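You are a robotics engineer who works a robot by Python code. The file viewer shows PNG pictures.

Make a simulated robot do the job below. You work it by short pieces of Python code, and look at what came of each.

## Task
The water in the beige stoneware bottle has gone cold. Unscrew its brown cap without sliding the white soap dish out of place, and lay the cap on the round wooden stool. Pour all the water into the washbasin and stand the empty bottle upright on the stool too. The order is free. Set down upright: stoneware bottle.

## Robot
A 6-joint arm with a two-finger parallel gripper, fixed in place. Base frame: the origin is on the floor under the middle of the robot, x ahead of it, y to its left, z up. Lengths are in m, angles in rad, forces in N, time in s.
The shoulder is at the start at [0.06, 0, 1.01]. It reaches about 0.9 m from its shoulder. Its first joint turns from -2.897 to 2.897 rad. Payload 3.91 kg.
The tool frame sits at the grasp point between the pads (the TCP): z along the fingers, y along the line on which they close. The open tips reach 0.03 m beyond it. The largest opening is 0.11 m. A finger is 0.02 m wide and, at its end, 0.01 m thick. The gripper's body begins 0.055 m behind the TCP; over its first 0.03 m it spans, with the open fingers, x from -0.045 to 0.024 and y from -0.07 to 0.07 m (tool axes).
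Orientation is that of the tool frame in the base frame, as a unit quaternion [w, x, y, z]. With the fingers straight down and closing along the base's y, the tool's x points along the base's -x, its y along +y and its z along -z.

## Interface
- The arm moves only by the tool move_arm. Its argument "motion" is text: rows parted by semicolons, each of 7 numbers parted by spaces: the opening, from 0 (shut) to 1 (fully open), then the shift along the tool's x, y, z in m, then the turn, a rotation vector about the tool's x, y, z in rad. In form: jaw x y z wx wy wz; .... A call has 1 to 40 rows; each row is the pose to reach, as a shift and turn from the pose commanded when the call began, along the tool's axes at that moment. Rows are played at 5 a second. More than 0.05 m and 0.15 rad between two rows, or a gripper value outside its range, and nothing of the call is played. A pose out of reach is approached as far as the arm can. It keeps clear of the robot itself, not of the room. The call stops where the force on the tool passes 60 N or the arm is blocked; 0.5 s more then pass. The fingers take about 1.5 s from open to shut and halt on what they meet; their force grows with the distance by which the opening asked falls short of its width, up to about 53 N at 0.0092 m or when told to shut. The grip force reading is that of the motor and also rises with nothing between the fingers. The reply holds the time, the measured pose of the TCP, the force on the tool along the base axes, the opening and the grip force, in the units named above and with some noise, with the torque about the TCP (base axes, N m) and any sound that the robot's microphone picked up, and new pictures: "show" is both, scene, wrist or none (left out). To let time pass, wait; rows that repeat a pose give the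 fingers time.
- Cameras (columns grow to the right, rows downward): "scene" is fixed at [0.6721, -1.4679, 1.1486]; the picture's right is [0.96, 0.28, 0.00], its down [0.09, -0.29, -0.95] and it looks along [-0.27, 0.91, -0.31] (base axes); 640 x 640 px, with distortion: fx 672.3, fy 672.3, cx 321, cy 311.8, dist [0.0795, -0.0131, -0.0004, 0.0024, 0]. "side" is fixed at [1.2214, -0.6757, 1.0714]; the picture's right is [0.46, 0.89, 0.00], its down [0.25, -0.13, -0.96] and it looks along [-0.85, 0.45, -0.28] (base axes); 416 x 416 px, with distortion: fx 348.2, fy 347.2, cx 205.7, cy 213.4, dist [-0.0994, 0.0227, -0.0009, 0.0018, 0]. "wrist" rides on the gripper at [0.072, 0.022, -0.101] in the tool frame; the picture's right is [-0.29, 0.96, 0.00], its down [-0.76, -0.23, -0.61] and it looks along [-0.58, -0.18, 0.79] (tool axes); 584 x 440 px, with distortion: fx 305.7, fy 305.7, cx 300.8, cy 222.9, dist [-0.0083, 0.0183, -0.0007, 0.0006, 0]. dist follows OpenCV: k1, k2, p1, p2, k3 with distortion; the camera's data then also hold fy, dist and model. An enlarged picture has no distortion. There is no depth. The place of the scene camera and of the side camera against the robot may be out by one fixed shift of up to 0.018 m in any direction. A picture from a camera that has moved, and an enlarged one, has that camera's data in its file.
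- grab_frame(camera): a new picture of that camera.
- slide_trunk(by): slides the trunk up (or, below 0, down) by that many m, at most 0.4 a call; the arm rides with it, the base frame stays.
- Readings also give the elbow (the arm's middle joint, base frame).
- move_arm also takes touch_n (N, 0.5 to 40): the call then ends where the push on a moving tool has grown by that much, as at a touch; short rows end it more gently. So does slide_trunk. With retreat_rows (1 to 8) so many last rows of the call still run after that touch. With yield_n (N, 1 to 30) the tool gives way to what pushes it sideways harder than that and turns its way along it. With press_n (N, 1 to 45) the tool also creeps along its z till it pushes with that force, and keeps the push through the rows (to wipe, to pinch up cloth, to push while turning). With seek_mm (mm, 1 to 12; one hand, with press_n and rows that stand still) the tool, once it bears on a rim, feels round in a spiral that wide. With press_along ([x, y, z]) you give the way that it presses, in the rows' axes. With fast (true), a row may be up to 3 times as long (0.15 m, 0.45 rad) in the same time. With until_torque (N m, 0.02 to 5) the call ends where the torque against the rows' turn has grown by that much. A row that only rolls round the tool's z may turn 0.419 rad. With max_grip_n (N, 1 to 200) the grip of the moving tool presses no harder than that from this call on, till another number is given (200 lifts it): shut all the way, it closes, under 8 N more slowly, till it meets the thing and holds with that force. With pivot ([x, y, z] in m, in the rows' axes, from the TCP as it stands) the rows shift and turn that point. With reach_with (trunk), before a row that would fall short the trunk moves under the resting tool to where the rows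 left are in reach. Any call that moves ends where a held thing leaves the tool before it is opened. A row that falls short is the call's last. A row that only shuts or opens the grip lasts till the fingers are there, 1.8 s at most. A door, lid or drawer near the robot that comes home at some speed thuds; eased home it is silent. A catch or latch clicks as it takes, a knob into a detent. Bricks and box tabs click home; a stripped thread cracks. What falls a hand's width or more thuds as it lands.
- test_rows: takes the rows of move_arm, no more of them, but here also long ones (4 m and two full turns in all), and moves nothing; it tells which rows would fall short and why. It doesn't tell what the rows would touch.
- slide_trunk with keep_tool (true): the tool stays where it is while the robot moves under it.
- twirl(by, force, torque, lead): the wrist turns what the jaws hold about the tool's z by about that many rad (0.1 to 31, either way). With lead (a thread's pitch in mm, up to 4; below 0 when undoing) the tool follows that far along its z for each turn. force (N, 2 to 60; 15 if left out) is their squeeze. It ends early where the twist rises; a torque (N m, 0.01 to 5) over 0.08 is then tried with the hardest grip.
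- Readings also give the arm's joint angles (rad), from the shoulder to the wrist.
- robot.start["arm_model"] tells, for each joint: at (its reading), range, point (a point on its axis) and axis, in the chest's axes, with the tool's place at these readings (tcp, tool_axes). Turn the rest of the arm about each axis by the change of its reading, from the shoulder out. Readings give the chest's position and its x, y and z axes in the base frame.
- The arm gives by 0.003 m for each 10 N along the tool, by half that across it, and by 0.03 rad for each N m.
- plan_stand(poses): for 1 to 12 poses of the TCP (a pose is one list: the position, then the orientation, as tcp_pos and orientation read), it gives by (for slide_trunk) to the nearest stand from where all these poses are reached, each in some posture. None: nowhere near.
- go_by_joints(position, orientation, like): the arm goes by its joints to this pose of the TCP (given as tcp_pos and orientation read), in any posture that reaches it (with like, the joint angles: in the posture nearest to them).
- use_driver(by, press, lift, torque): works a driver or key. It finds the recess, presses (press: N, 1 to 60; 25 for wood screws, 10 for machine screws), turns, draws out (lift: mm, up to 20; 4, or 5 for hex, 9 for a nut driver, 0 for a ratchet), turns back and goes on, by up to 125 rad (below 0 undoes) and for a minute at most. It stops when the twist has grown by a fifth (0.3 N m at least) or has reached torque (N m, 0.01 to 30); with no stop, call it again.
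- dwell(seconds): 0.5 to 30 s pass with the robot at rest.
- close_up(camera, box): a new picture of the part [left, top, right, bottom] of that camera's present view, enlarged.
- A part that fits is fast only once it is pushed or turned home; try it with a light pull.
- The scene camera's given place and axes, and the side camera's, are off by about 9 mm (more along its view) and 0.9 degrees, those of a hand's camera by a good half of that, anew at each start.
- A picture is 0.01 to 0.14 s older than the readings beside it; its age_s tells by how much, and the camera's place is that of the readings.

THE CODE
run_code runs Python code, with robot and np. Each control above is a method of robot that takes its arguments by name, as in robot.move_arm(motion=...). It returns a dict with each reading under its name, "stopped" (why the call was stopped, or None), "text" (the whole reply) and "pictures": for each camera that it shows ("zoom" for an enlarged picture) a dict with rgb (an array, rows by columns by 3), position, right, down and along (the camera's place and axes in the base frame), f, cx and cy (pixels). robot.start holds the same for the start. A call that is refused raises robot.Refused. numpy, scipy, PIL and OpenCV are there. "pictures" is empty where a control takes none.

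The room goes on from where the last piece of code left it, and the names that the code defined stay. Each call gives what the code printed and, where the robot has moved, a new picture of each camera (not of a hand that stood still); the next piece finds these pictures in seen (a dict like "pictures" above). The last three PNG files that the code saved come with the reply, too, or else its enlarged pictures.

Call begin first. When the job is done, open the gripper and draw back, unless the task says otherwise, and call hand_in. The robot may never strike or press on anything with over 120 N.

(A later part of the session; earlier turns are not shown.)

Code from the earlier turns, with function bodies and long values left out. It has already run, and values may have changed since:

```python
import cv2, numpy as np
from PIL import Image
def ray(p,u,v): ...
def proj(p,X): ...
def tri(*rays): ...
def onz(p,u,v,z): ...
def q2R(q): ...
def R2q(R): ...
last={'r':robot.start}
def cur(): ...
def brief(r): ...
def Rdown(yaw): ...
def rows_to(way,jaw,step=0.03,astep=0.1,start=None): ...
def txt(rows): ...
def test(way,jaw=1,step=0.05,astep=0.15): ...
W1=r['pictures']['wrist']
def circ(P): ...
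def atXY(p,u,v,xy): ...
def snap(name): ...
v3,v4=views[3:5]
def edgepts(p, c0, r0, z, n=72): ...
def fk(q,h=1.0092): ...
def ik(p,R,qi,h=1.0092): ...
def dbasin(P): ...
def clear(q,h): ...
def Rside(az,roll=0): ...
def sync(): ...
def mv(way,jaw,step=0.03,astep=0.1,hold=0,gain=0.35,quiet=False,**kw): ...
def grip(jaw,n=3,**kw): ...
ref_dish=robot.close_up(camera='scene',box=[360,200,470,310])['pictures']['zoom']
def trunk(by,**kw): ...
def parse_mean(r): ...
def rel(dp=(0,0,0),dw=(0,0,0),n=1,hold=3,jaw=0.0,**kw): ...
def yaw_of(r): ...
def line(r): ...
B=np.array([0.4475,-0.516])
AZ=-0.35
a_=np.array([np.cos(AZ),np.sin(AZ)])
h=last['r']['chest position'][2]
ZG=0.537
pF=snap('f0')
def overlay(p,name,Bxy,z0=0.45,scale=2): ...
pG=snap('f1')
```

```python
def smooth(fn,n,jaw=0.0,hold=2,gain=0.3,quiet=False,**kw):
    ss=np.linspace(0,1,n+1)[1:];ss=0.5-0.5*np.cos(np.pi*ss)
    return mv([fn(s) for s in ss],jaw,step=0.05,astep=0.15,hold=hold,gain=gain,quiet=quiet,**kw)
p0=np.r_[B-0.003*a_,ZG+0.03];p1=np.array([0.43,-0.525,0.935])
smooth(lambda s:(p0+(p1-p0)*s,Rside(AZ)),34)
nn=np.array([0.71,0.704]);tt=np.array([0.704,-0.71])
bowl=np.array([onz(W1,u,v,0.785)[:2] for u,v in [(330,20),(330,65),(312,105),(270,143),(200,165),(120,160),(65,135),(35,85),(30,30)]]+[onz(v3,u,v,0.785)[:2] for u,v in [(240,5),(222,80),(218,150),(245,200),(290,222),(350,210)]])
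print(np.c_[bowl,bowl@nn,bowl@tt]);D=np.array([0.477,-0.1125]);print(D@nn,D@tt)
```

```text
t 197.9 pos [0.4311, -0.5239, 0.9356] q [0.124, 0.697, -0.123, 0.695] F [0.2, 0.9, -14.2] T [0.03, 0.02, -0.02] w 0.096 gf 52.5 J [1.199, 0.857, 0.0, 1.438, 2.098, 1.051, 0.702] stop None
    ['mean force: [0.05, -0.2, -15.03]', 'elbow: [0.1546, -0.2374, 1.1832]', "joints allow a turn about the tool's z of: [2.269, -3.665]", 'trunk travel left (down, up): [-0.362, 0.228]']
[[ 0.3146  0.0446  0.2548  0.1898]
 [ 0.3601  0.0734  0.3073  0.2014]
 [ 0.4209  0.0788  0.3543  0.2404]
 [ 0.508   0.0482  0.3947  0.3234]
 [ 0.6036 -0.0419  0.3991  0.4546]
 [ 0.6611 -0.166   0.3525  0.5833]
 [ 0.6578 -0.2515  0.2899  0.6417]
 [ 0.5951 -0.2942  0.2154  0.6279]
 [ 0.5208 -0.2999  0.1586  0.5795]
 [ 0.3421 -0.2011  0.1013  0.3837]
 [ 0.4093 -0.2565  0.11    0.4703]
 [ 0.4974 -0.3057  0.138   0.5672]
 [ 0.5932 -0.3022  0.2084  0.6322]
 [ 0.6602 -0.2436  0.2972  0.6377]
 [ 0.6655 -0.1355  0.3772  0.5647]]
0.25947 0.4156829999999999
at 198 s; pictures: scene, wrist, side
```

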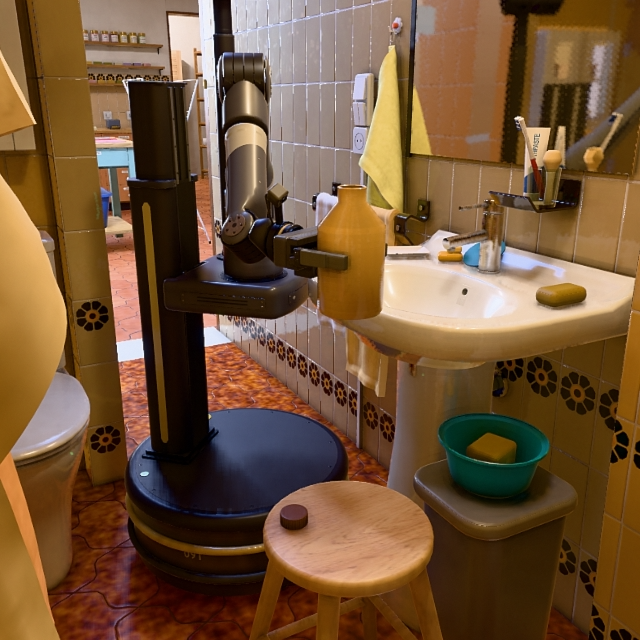

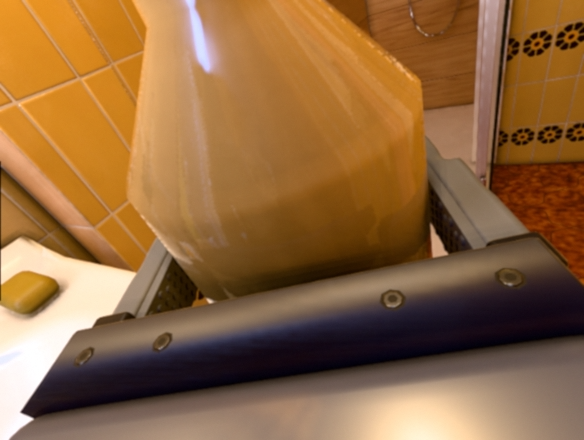

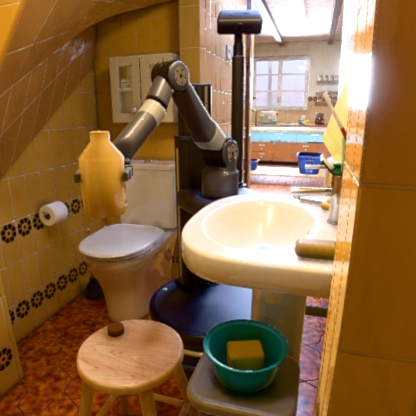

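```python
AZP=np.arctan2(nn[1],nn[0])
def pourpose(th,z=0.912,tl=0.47):
    xy=0.237*nn+(tl+0.099*np.sin(th)+0.0175*np.cos(th))*tt
    return np.r_[xy,z],Rside(AZP,-th)
q=last['r']['joint angles']
for th in (0,0.6,1.2,1.8,2.4,2.9):
    q,e_=ik(*pourpose(th),q,h);print(th,pourpose(th)[0],pourpose(th)[1][:,0],q,round(e_,4),np.array(clear(q,h)))
p0=p1.copy();p2=pourpose(0,0.935)[0]
smooth(lambda s:(p0+(p2-p0)*s,Rside(AZ+(AZP-AZ)*s)),38)
robot.close_up(camera='scene',box=[300,130,580,410])
```

```text
0 [ 0.5115 -0.1793  0.912 ] [0. 0. 1.] [0.8136 0.8419 0.     1.5978 1.5525 1.5862 0.7021] 0.0 [0.158 0.206 0.298 0.129 0.122]
0.6 [ 0.5487 -0.2168  0.912 ] [-0.3976  0.401   0.8253] [0.811  0.9322 0.     1.3941 1.5561 1.5863 0.2155] 0.0 [0.158 0.206 0.28  0.131 0.122]
1.2 [ 0.5686 -0.2369  0.912 ] [-0.6562  0.6618  0.3624] [ 0.8099  0.9856  0.      1.2761  1.5579  1.5864 -0.3199] 0.0 [0.158 0.206 0.269 0.132 0.122]
1.8 [ 0.5642 -0.2325  0.912 ] [-0.6857  0.6915 -0.2272] [ 0.8101  0.9736  0.      1.3024  1.5575  1.5864 -0.9342] 0.0 [0.158 0.206 0.272 0.132 0.122]
2.4 [ 0.5371 -0.2052  0.912 ] [-0.4756  0.4796 -0.7374] [ 0.8118  0.9031  0.      1.459   1.5551  1.5863 -1.6203] 0.0 [0.158 0.206 0.286 0.13  0.122]
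2.9 [ 0.5039 -0.1716  0.912 ] [-0.1685  0.1699 -0.971 ] [ 0.8142  0.8248  0.      1.637   1.5517  1.5862 -2.22  ] 0.0 [0.158 0.206 0.302 0.128 0.122]
t 206.4 pos [0.5122, -0.1792, 0.9343] q [-0.269, 0.655, 0.269, 0.653] F [-0.2, 0.3, -14.7] T [-0.04, 0.04, -0.02] w 0.096 gf 52.6 J [0.813, 0.782, 0.0, 1.6, 1.552, 1.587, 0.759] stop None
    ['mean force: [0.04, -0.18, -14.96]', 'elbow: [0.221, -0.1722, 1.2034]', "joints allow a turn about the tool's z of: [2.094, -3.665]", 'trunk travel left (down, up): [-0.362, 0.228]']
at 206 s; pictures: scene, wrist, side, 180_zoom.png
```

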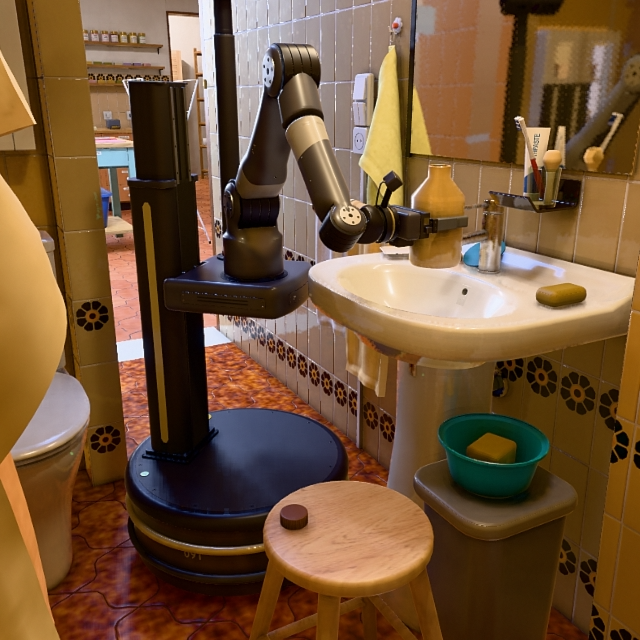

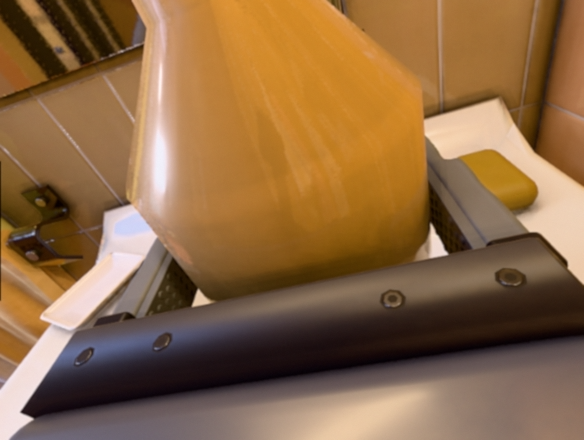

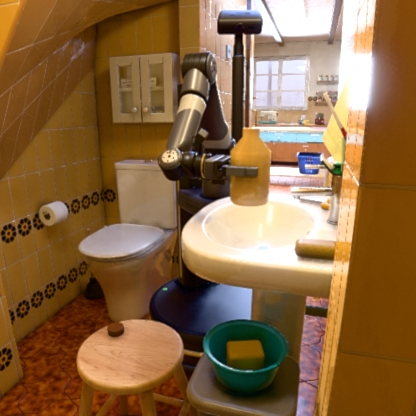

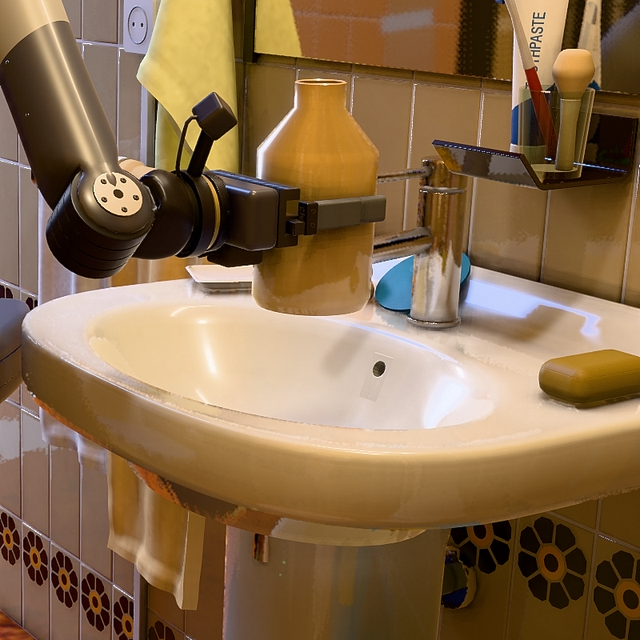

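```python
def zp(th): return 0.90+0.012*np.clip((th-1.8)/0.8,0,1)
smooth(lambda s:pourpose(0,0.935-0.035*s),8,hold=1,quiet=True)
TH=[0.0]
def tilt(to,rate=0.1,hold=4):
    fr=TH[0];n=int(np.clip(np.ceil(abs(to-fr)/rate/0.2),1,40-hold))
    r=mv([pourpose(t,zp(t)) for t in np.linspace(fr,to,n+1)[1:]],0.0,step=0.05,astep=0.15,hold=hold,quiet=True,gain=0.2)
    TH[0]=to;print('th %.2f'%to,r['time'],r['tcp_pos'],'F',parse_mean(r),'T',r['torque'],r['grip_width'],r['stopped'],[l for l in r['text'].split('\n') if 'sound' in l]);return r
for t in (0.35,0.55,0.7,0.85):
    r=tilt(t,rate=0.12 if t<0.4 else 0.08)
    if parse_mean(r)[2]>-14.4: break
robot.close_up(camera='scene',box=[330,150,550,370])
robot.close_up(camera='side',box=[180,120,340,280])
```

```text
th 0.35 212.4 [0.5344, -0.2027, 0.9003] F [  0.06  -0.17 -14.87] T [0.01, 0.08, 0.03] 0.096 None []
th 0.55 215.9 [0.5455, -0.2163, 0.9009] F [  0.03   0.29 -15.11] T [0.07, 0.09, 0.02] 0.096 None []
th 0.70 218.8 [0.5537, -0.2224, 0.9002] F [  0.06  -0.05 -14.76] T [0.11, 0.15, -0.01] 0.096 None []
th 0.85 221.7 [0.5599, -0.2278, 0.9015] F [  0.22  -0.5  -15.04] T [0.11, 0.14, -0.01] 0.0961 None []
at 222 s; pictures: scene, wrist, side, 187_zoom.png, 188_zoom.png
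```

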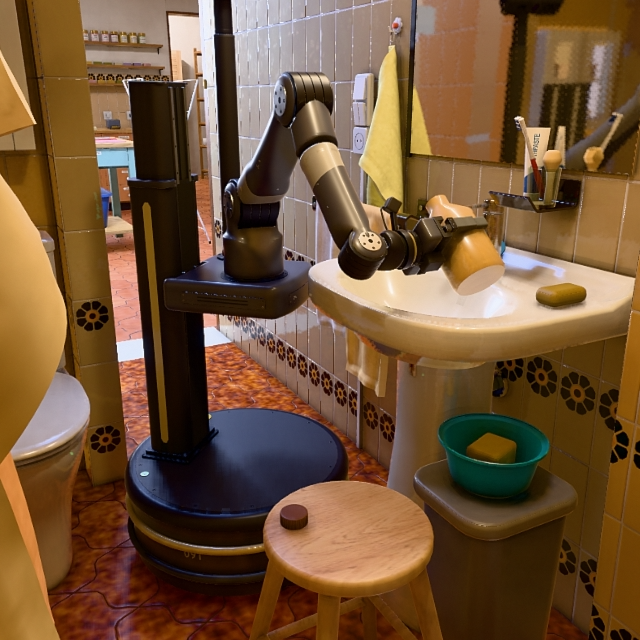

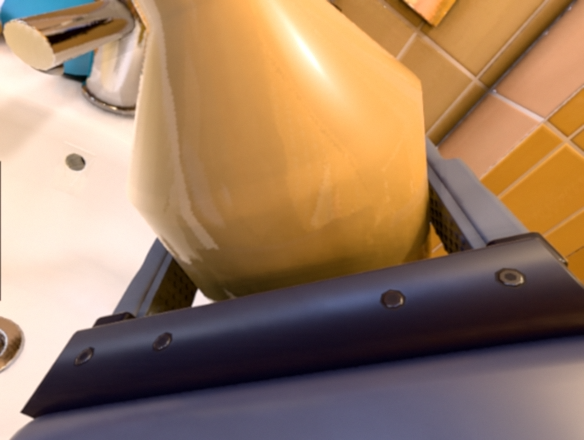

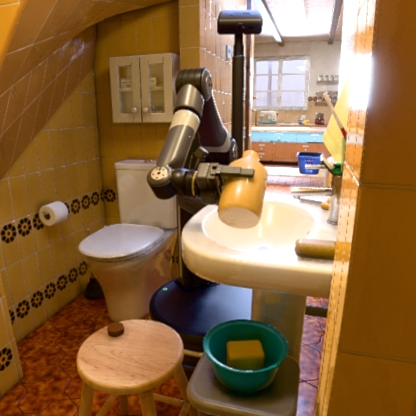

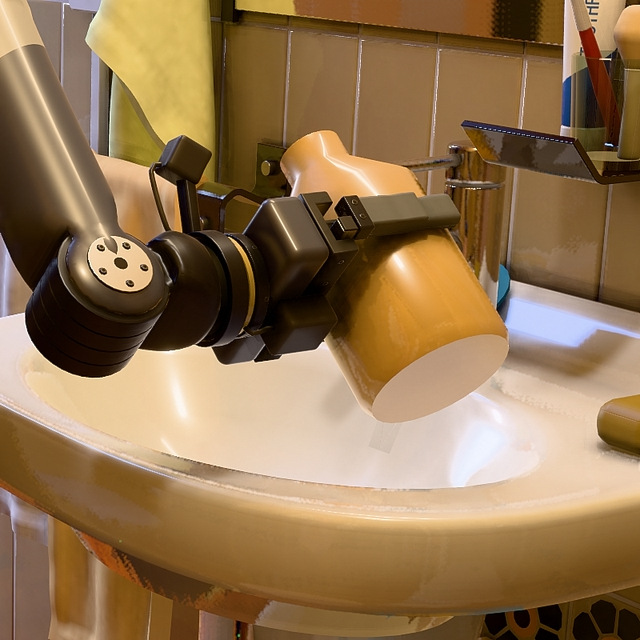

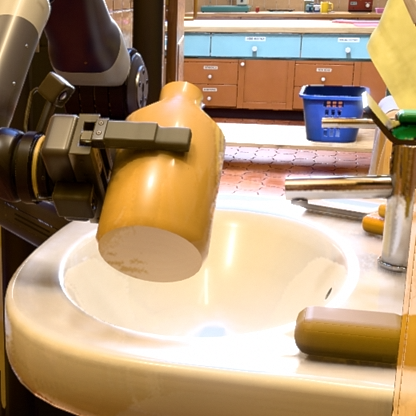

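```python
for t in (1.0,1.12,1.24,1.34,1.44,1.54,1.62):
    r=tilt(t,rate=0.07)
    if parse_mean(r)[2]>-14.3: break
robot.close_up(camera='scene',box=[330,150,550,370])
robot.close_up(camera='side',box=[180,120,340,280])
```

```text
th 1.00 225.5 [0.5645, -0.2321, 0.8998] F [  0.05  -0.19 -14.97] T [0.1, 0.18, -0.03] 0.096 None []
th 1.12 228.2 [0.5676, -0.2348, 0.8998] F [  0.3    0.22 -15.15] T [0.11, 0.14, -0.01] 0.096 None []
th 1.24 230.9 [0.5691, -0.2373, 0.9005] F [  0.15  -0.19 -14.43] T [0.12, 0.17, 0.0] 0.096 None []
th 1.34 233.4 [0.5693, -0.2377, 0.9007] F [ -0.08   0.22 -13.24] T [0.1, 0.16, -0.01] 0.096 None []
at 233 s; pictures: scene, wrist, side, 194_zoom.png, 195_zoom.png
```

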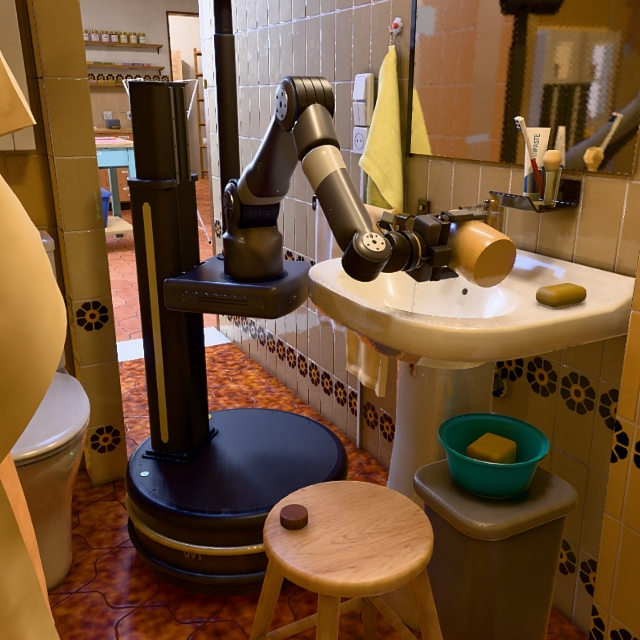

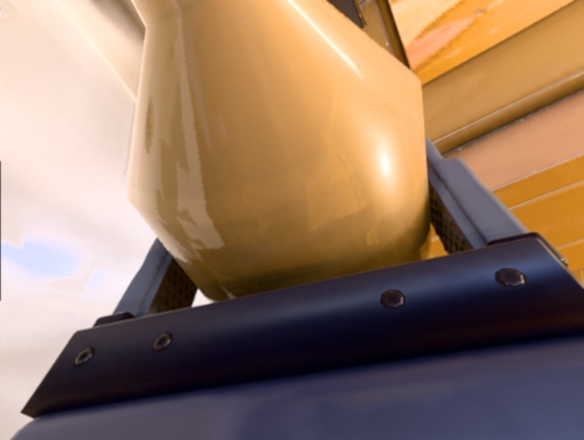

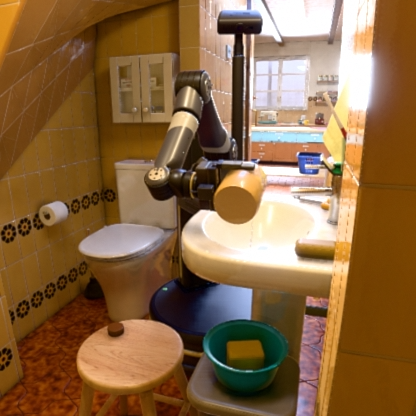

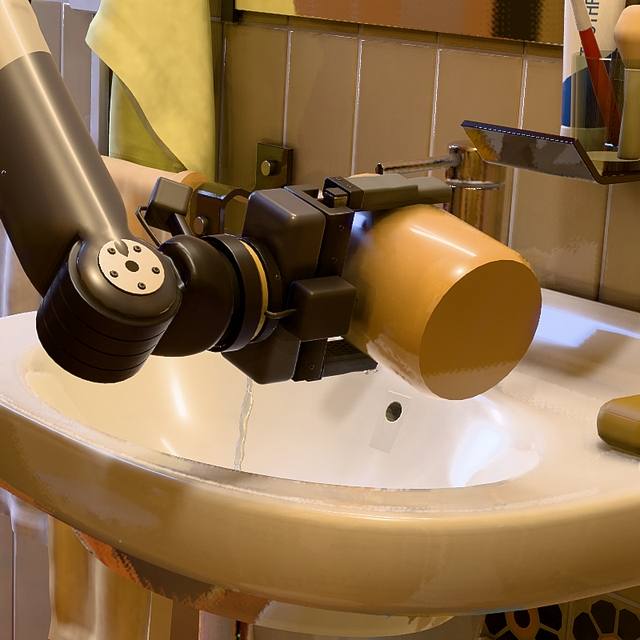

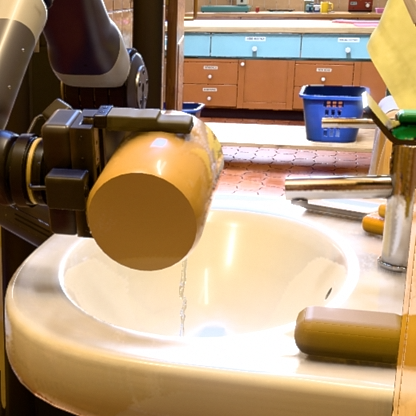

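```python
for t in (1.44,1.54,1.64,1.74,1.86):
    r=tilt(t,rate=0.04,hold=5)
robot.close_up(camera='scene',box=[330,150,550,370])
robot.close_up(camera='side',box=[180,120,340,280])
```

```text
th 1.44 240.3 [0.5687, -0.2384, 0.9004] F [ -0.38  -0.06 -11.9 ] T [0.11, 0.15, -0.01] 0.096 None []
th 1.54 244.0 [0.5699, -0.2374, 0.8996] F [  0.13   0.   -10.23] T [0.06, 0.12, -0.02] 0.096 None []
th 1.64 247.7 [0.5688, -0.2364, 0.901] F [ 0.1   0.03 -8.81] T [0.04, 0.11, 0.0] 0.0958 None []
th 1.74 251.4 [0.5657, -0.2329, 0.8997] F [-0.13  0.32 -8.11] T [0.07, 0.11, 0.0] 0.0958 None []
th 1.86 255.7 [0.563, -0.2311, 0.9025] F [-0.23  0.36 -6.83] T [0.06, 0.05, 0.01] 0.0958 None []
at 256 s; pictures: scene, wrist, side, 202_zoom.png, 203_zoom.png
```

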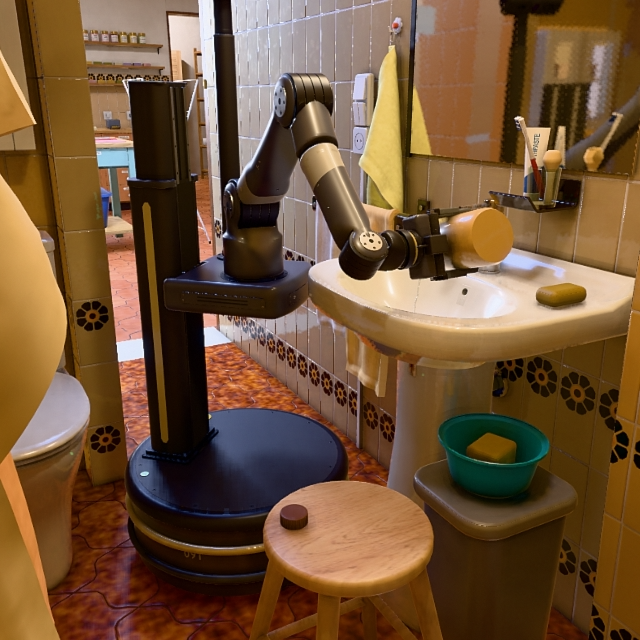

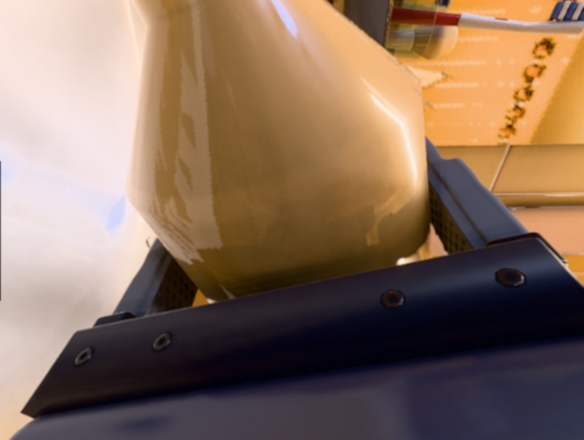

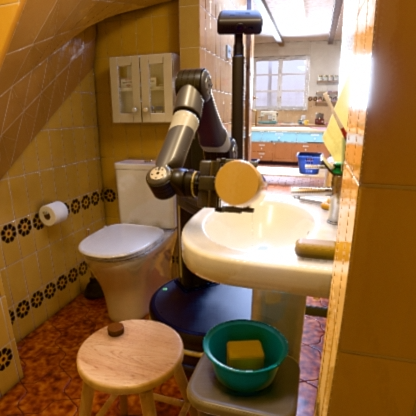

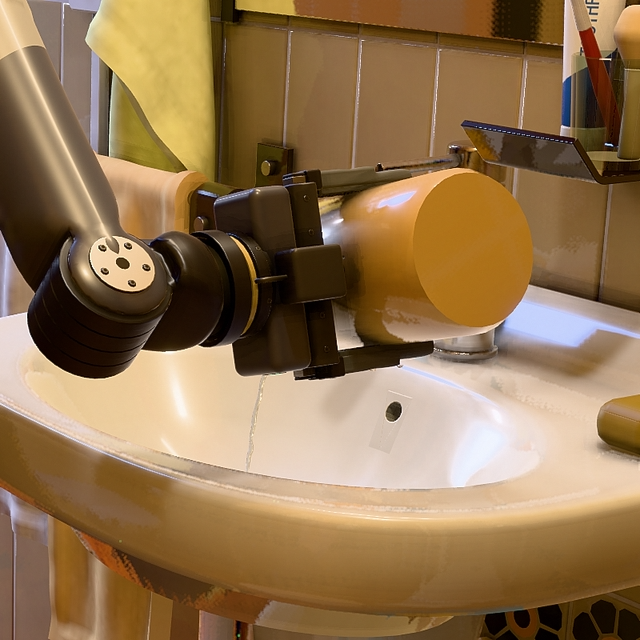

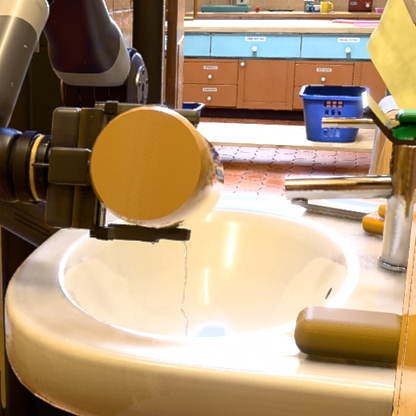

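```python
for t in (2.05,2.3,2.55,2.8):
    r=tilt(t,rate=0.07,hold=6)
for i in range(2):
    r=robot.dwell(seconds=4);last['r']=r;print(parse_mean(r))
robot.close_up(camera='scene',box=[330,150,550,370])
robot.close_up(camera='side',box=[180,120,340,280])
```

```text
th 2.05 263.0 [0.5553, -0.2228, 0.9029] F [ 0.    0.06 -6.32] T [0.02, 0.08, 0.05] 0.0958 None []
th 2.30 267.9 [0.5434, -0.2122, 0.9083] F [ 0.   -0.08 -5.93] T [0.06, 0.05, 0.0] 0.0958 None []
th 2.55 272.8 [0.5272, -0.1961, 0.9117] F [ 0.24 -0.03 -6.27] T [0.01, 0.06, -0.03] 0.0958 None []
th 2.80 277.7 [0.51, -0.1793, 0.9119] F [-0.07 -0.25 -6.06] T [0.05, 0.02, -0.04] 0.0958 None []
[-0.16 -0.01 -6.14]
[ 0.05 -0.09 -5.93]
at 286 s; pictures: scene, wrist, side, 211_zoom.png, 212_zoom.png
```

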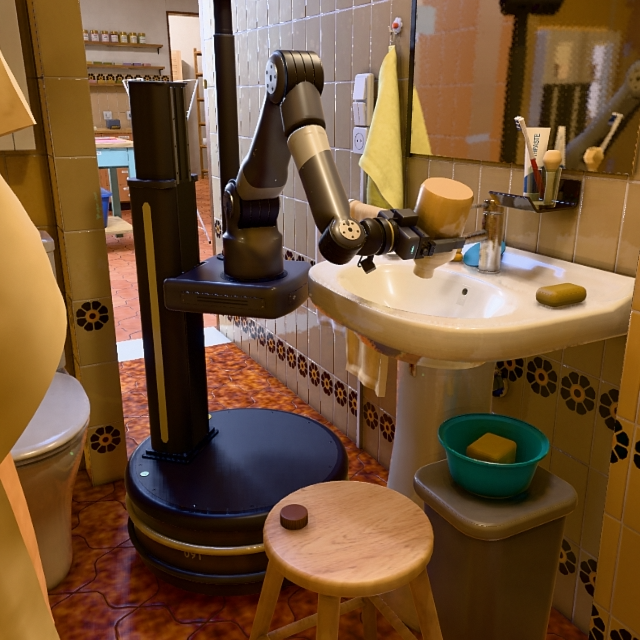

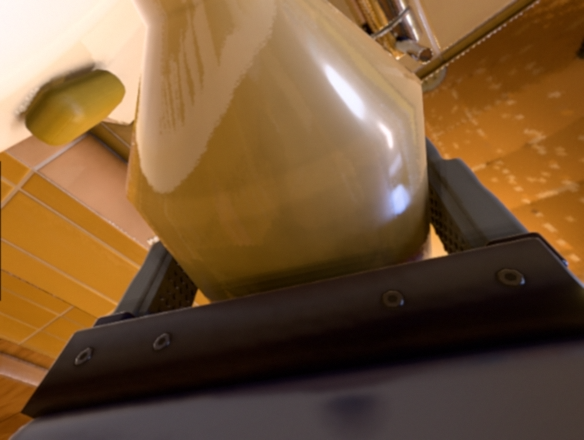

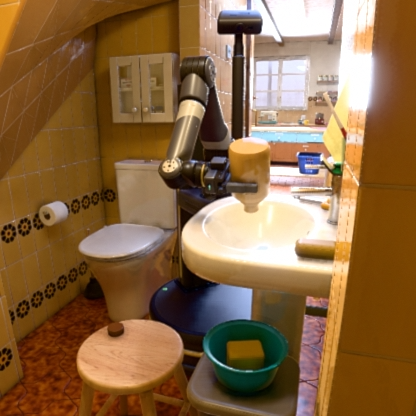

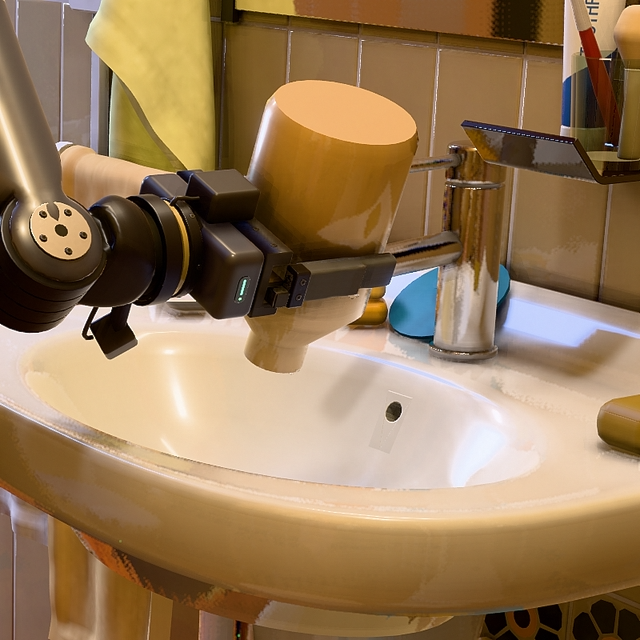

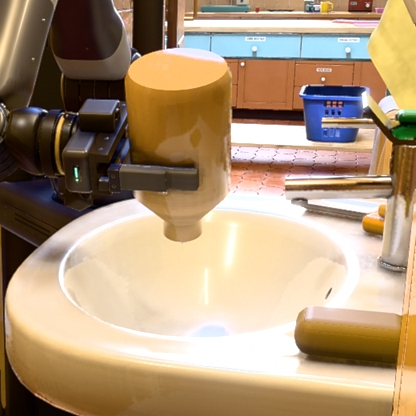

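```python
smooth(lambda s:pourpose(2.8*(1-s),0.912+0.023*s),36,hold=2);TH[0]=0
p2=pourpose(0,0.935)[0];p1=np.array([0.43,-0.525,0.935])
smooth(lambda s:(p2+(p1-p2)*s,Rside(AZP+(AZ-AZP)*s)),28)
p3=np.r_[B-0.003*a_,ZG+0.035]
smooth(lambda s:(p1+(p3-p1)*s,Rside(AZ)),26,gain=0.5)
robot.close_up(camera='scene',box=[250,390,430,570])
```

```text
t 293.4 pos [0.5122, -0.1785, 0.9348] q [-0.267, 0.654, 0.271, 0.654] F [0.5, 0.8, -7.1] T [-0.01, 0.05, -0.02] w 0.0959 gf 51.6 J [0.813, 0.784, 0.0, 1.602, 1.553, 1.585, 0.75] stop None
    ['mean force: [0.19, -0.11, -5.97]', 'elbow: [0.2227, -0.1699, 1.2027]', "joints allow a turn about the tool's z of: [2.094, -3.665]", 'trunk travel left (down, up): [-0.362, 0.228]']
t 300.2 pos [0.4315, -0.5257, 0.9337] q [0.122, 0.697, -0.123, 0.696] F [0.6, -0.2, -6.0] T [0.04, 0.02, 0.02] w 0.0959 gf 51.4 J [1.197, 0.864, 0.0, 1.433, 2.1, 1.054, 0.702] stop None
    ['mean force: [-0.2, -0.04, -6.08]', 'elbow: [0.1549, -0.2375, 1.1811]', "joints allow a turn about the tool's z of: [2.269, -3.665]", 'trunk travel left (down, up): [-0.362, 0.228]']
t 305.9 pos [0.4448, -0.5157, 0.5717] q [0.122, 0.697, -0.123, 0.696] F [0.4, -0.2, -6.1] T [-0.03, 0.05, 0.0] w 0.0959 gf 51.4 J [1.164, 1.744, 0.0, 0.944, 2.272, 1.265, 0.342] stop None
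    ['mean force: [-0.02, -0.31, -5.99]', 'elbow: [0.2026, -0.3313, 0.8906]', "joints allow a turn about the tool's z of: [2.618, -3.316]", 'trunk travel left (down, up): [-0.362, 0.228]']
at 306 s; pictures: scene, wrist, side, 217_zoom.png
```

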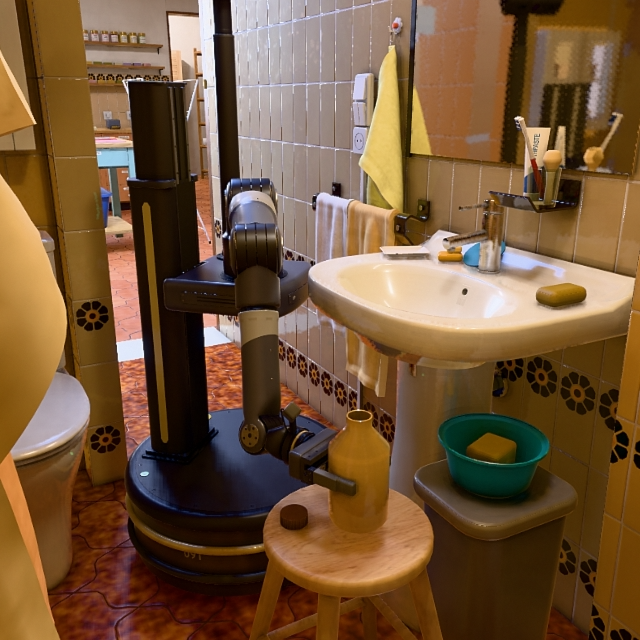

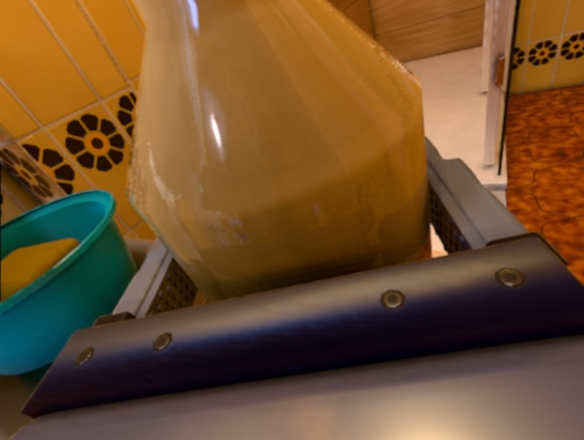

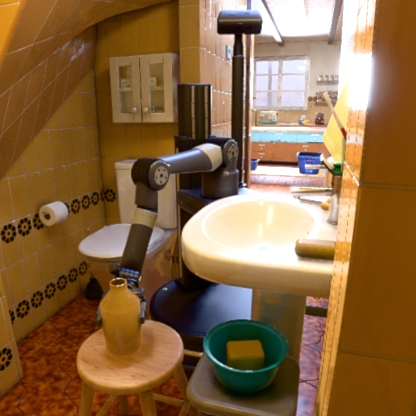

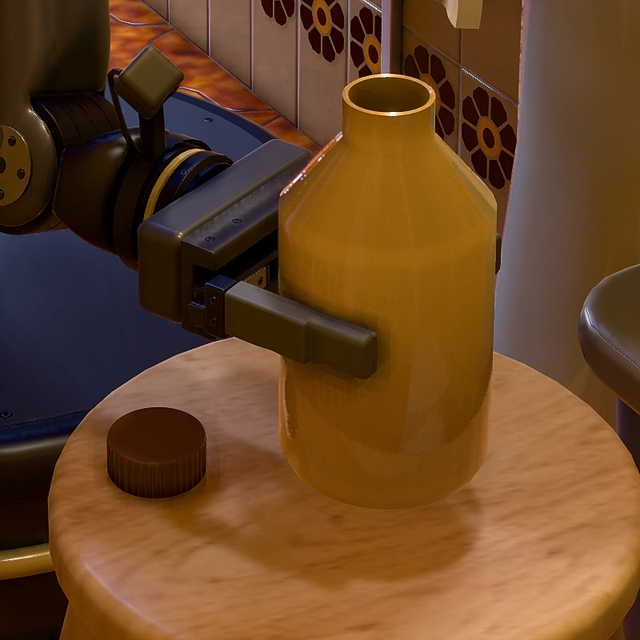

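```python
mv([(np.r_[B-0.003*a_,ZG+0.01],Rside(AZ))],0.0,step=0.004,touch_n=4)
r=mv([(np.r_[B-0.003*a_,ZG-0.008],Rside(AZ))],0.0,step=0.001,touch_n=5)
for i in range(3):
    r=robot.dwell(seconds=0.6);last['r']=r;line(r)
    F=parse_mean(r)
    if F[2]>-1.5: break
    r=rel(dp=(0,0,max(-0.0008,F[2]*0.00014)),n=1,hold=2)
sync()
```

```text
t 307.7 pos [0.4457, -0.5148, 0.5469] q [0.121, 0.697, -0.123, 0.696] F [0.5, -0.4, -6.2] T [-0.01, 0.05, 0.01] w 0.0959 gf 51.8 J [1.161, 1.815, 0.0, 0.86, 2.272, 1.258, 0.349] stop None
    ['elbow: [0.2004, -0.3299, 0.8636]', "joints allow a turn about the tool's z of: [2.618, -3.316]", 'trunk travel left (down, up): [-0.362, 0.228]']
t 311.0 pos [0.4448, -0.5143, 0.5367] q [0.122, 0.698, -0.124, 0.695] F [0.3, -0.6, -4.3] T [0.03, 0.08, -0.01] w 0.0959 gf 51.3 J [1.162, 1.847, 0.0, 0.826, 2.269, 1.253, 0.354] stop stopped in row 14: the force on the tool changed by as much as was asked; the commanded pose now lies on the row's line, as far along as the tool got
    ['elbow: [0.1997, -0.3285, 0.8508]', "joints allow a turn about the tool's z of: [2.618, -3.316]", 'trunk travel left (down, up): [-0.362, 0.228]', "stopped in row 14: the force on the tool changed by as much as was asked; the commanded pose now lies on the row's line, as far along as the tool got"]
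yaw 2.504 [0.4448, -0.5143, 0.5367] F [-0.06 -0.41 -4.23] T [0.02, 0.03, 0.02] w 0.0959 None []
yaw 2.183 [0.4448, -0.5143, 0.5367] F [-0.05  0.   -4.76] T [0.06, 0.06, 0.01] w 0.0959 None []
yaw 2.182 [0.4447, -0.5143, 0.5367] F [ 0.78 -0.79 -1.6 ] T [0.05, 0.03, 0.01] w 0.0959 None []
at 315 s; pictures: scene, wrist, side
```

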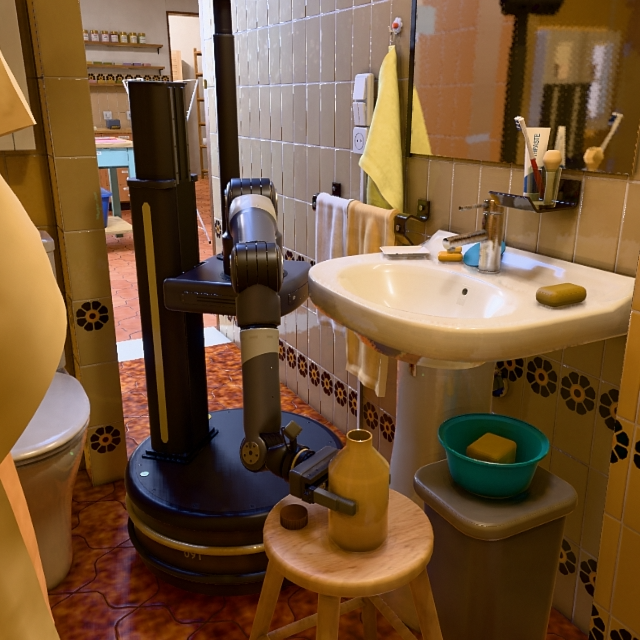

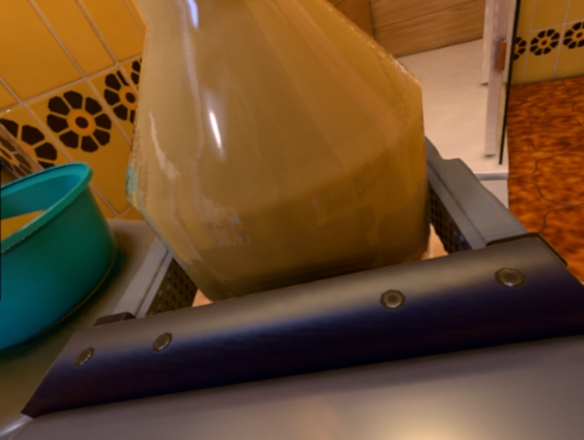

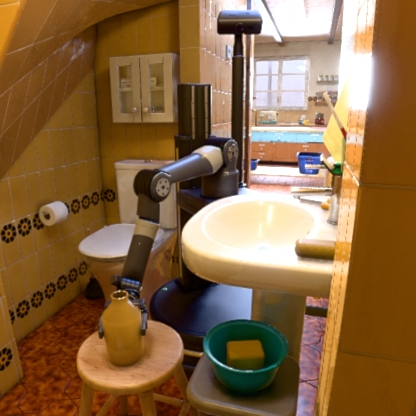

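```python
grip(0.9,n=3)
grip(1.0,n=4)
sync();p,R=cur()
mv([(p-0.055*np.r_[a_,0]+[0,0,0.004],Rside(AZ))],1.0,step=0.005,touch_n=2.5)
if not last['r']['stopped']:
    mv([(p-0.12*np.r_[a_,0]+[0,0,0.02],Rside(AZ)),(p-0.17*np.r_[a_,0]+[0,0,0.12],Rside(AZ)),(p-0.19*np.r_[a_,0]+[0,0,0.25],Rside(AZ))],1.0,step=0.015,hold=2)
robot.dwell(seconds=2)
now=robot.close_up(camera='scene',box=[360,200,470,310])['pictures']['zoom']
Image.fromarray(np.vstack([ref_dish['rgb'][200:400],now['rgb'][200:400]])).save('dish_cmp.png')
Image.fromarray(robot.close_up(camera='scene',box=[240,400,460,620])['pictures']['zoom']['rgb']).save('stool_end.png')
Image.fromarray(robot.close_up(camera='scene',box=[290,90,640,440])['pictures']['zoom']['rgb']).save('basin_end.png')
```

```text
t 316.4 pos [0.4442, -0.5139, 0.5375] q [0.121, 0.697, -0.122, 0.696] F [-1.3, 0.9, -0.6] T [0.03, -0.03, -0.02] w 0.0988 gf 0.1 J [1.162, 1.845, 0.0, 0.829, 2.269, 1.255, 0.353] stop None
    ['mean force: [-0.32, -0.08, -1.34]', 'elbow: [0.2025, -0.3286, 0.8509]', "joints allow a turn about the tool's z of: [2.618, -3.316]", 'trunk travel left (down, up): [-0.361, 0.229]']
t 317.6 pos [0.4444, -0.5144, 0.5376] q [0.121, 0.698, -0.123, 0.695] F [0.3, -0.2, 0.4] T [0.04, 0.02, -0.03] w 0.1097 gf 0.1 J [1.162, 1.845, 0.0, 0.827, 2.269, 1.253, 0.356] stop None
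    ['mean force: [-0.21, 0.03, 0.05]', 'elbow: [0.2025, -0.3286, 0.8509]', "joints allow a turn about the tool's z of: [2.618, -3.316]", 'trunk travel left (down, up): [-0.361, 0.229]']
t 321.1 pos [0.3923, -0.4967, 0.5371] q [0.125, 0.693, -0.125, 0.699] F [0.2, 0.3, 0.3] T [0.02, -0.01, -0.02] w 0.1097 gf 0.0 J [1.25, 1.813, 0.0, 0.981, 2.22, 1.361, 0.276] stop None
    ['elbow: [0.1756, -0.3397, 0.8651]', "joints allow a turn about the tool's z of: [2.618, -3.142]", 'trunk travel left (down, up): [-0.361, 0.229]']
t 326.0 pos [0.2664, -0.4463, 0.7859] q [0.126, 0.693, -0.126, 0.698] F [0.5, 0.5, 0.6] T [0.0, 0.02, 0.0] w 0.1097 gf 0.1 J [1.532, 1.091, 0.0, 1.765, 1.953, 1.468, 0.267] stop None
    ['mean force: [-0.12, 0.16, 0.18]', 'elbow: [0.074, -0.3096, 1.1183]', "joints allow a turn about the tool's z of: [2.618, -3.142]", 'trunk travel left (down, up): [-0.361, 0.229]']
at 328 s; pictures: scene, wrist, side, dish_cmp.png, stool_end.png, basin_end.png
```

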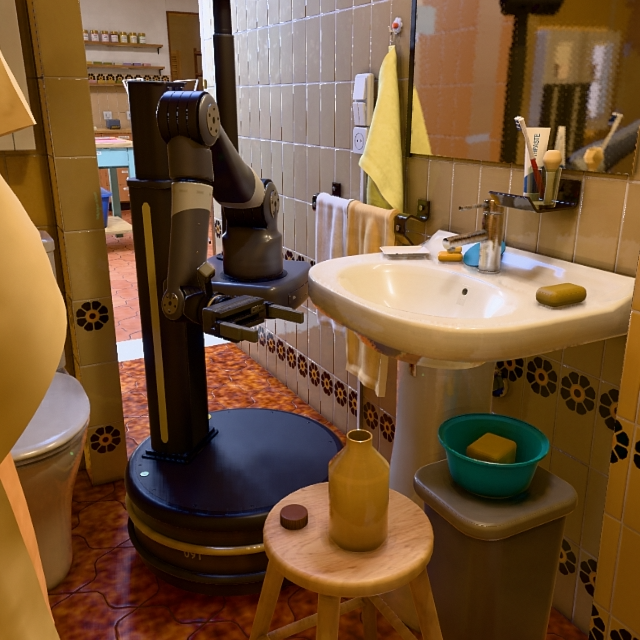

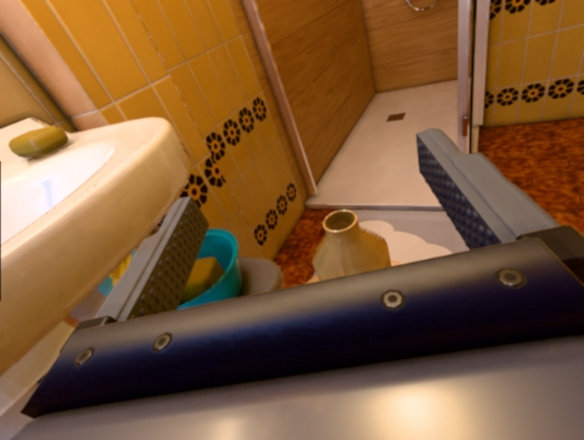

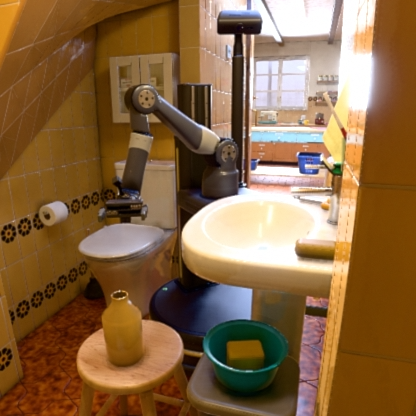

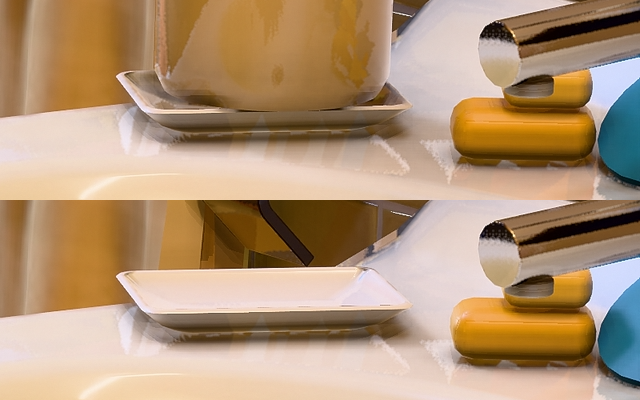

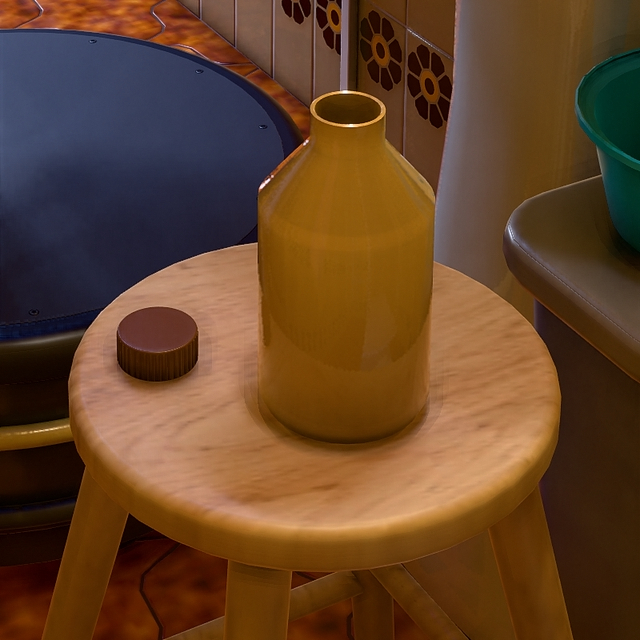

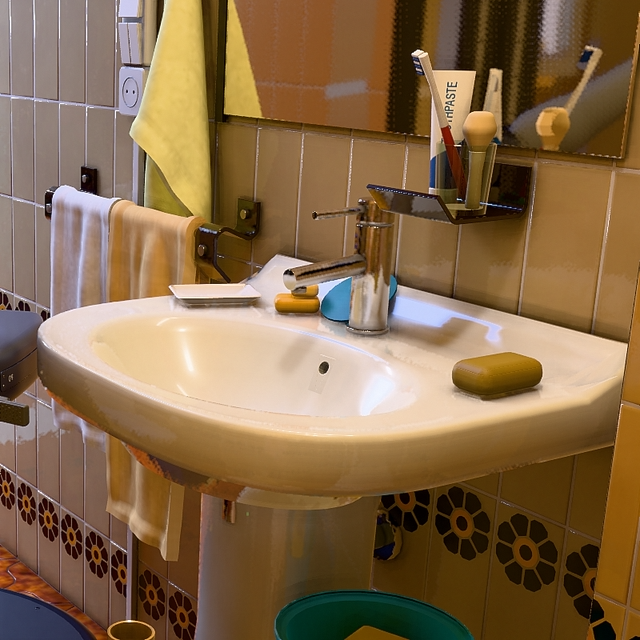

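Request:
hand_in()

```text
Handed in.
```

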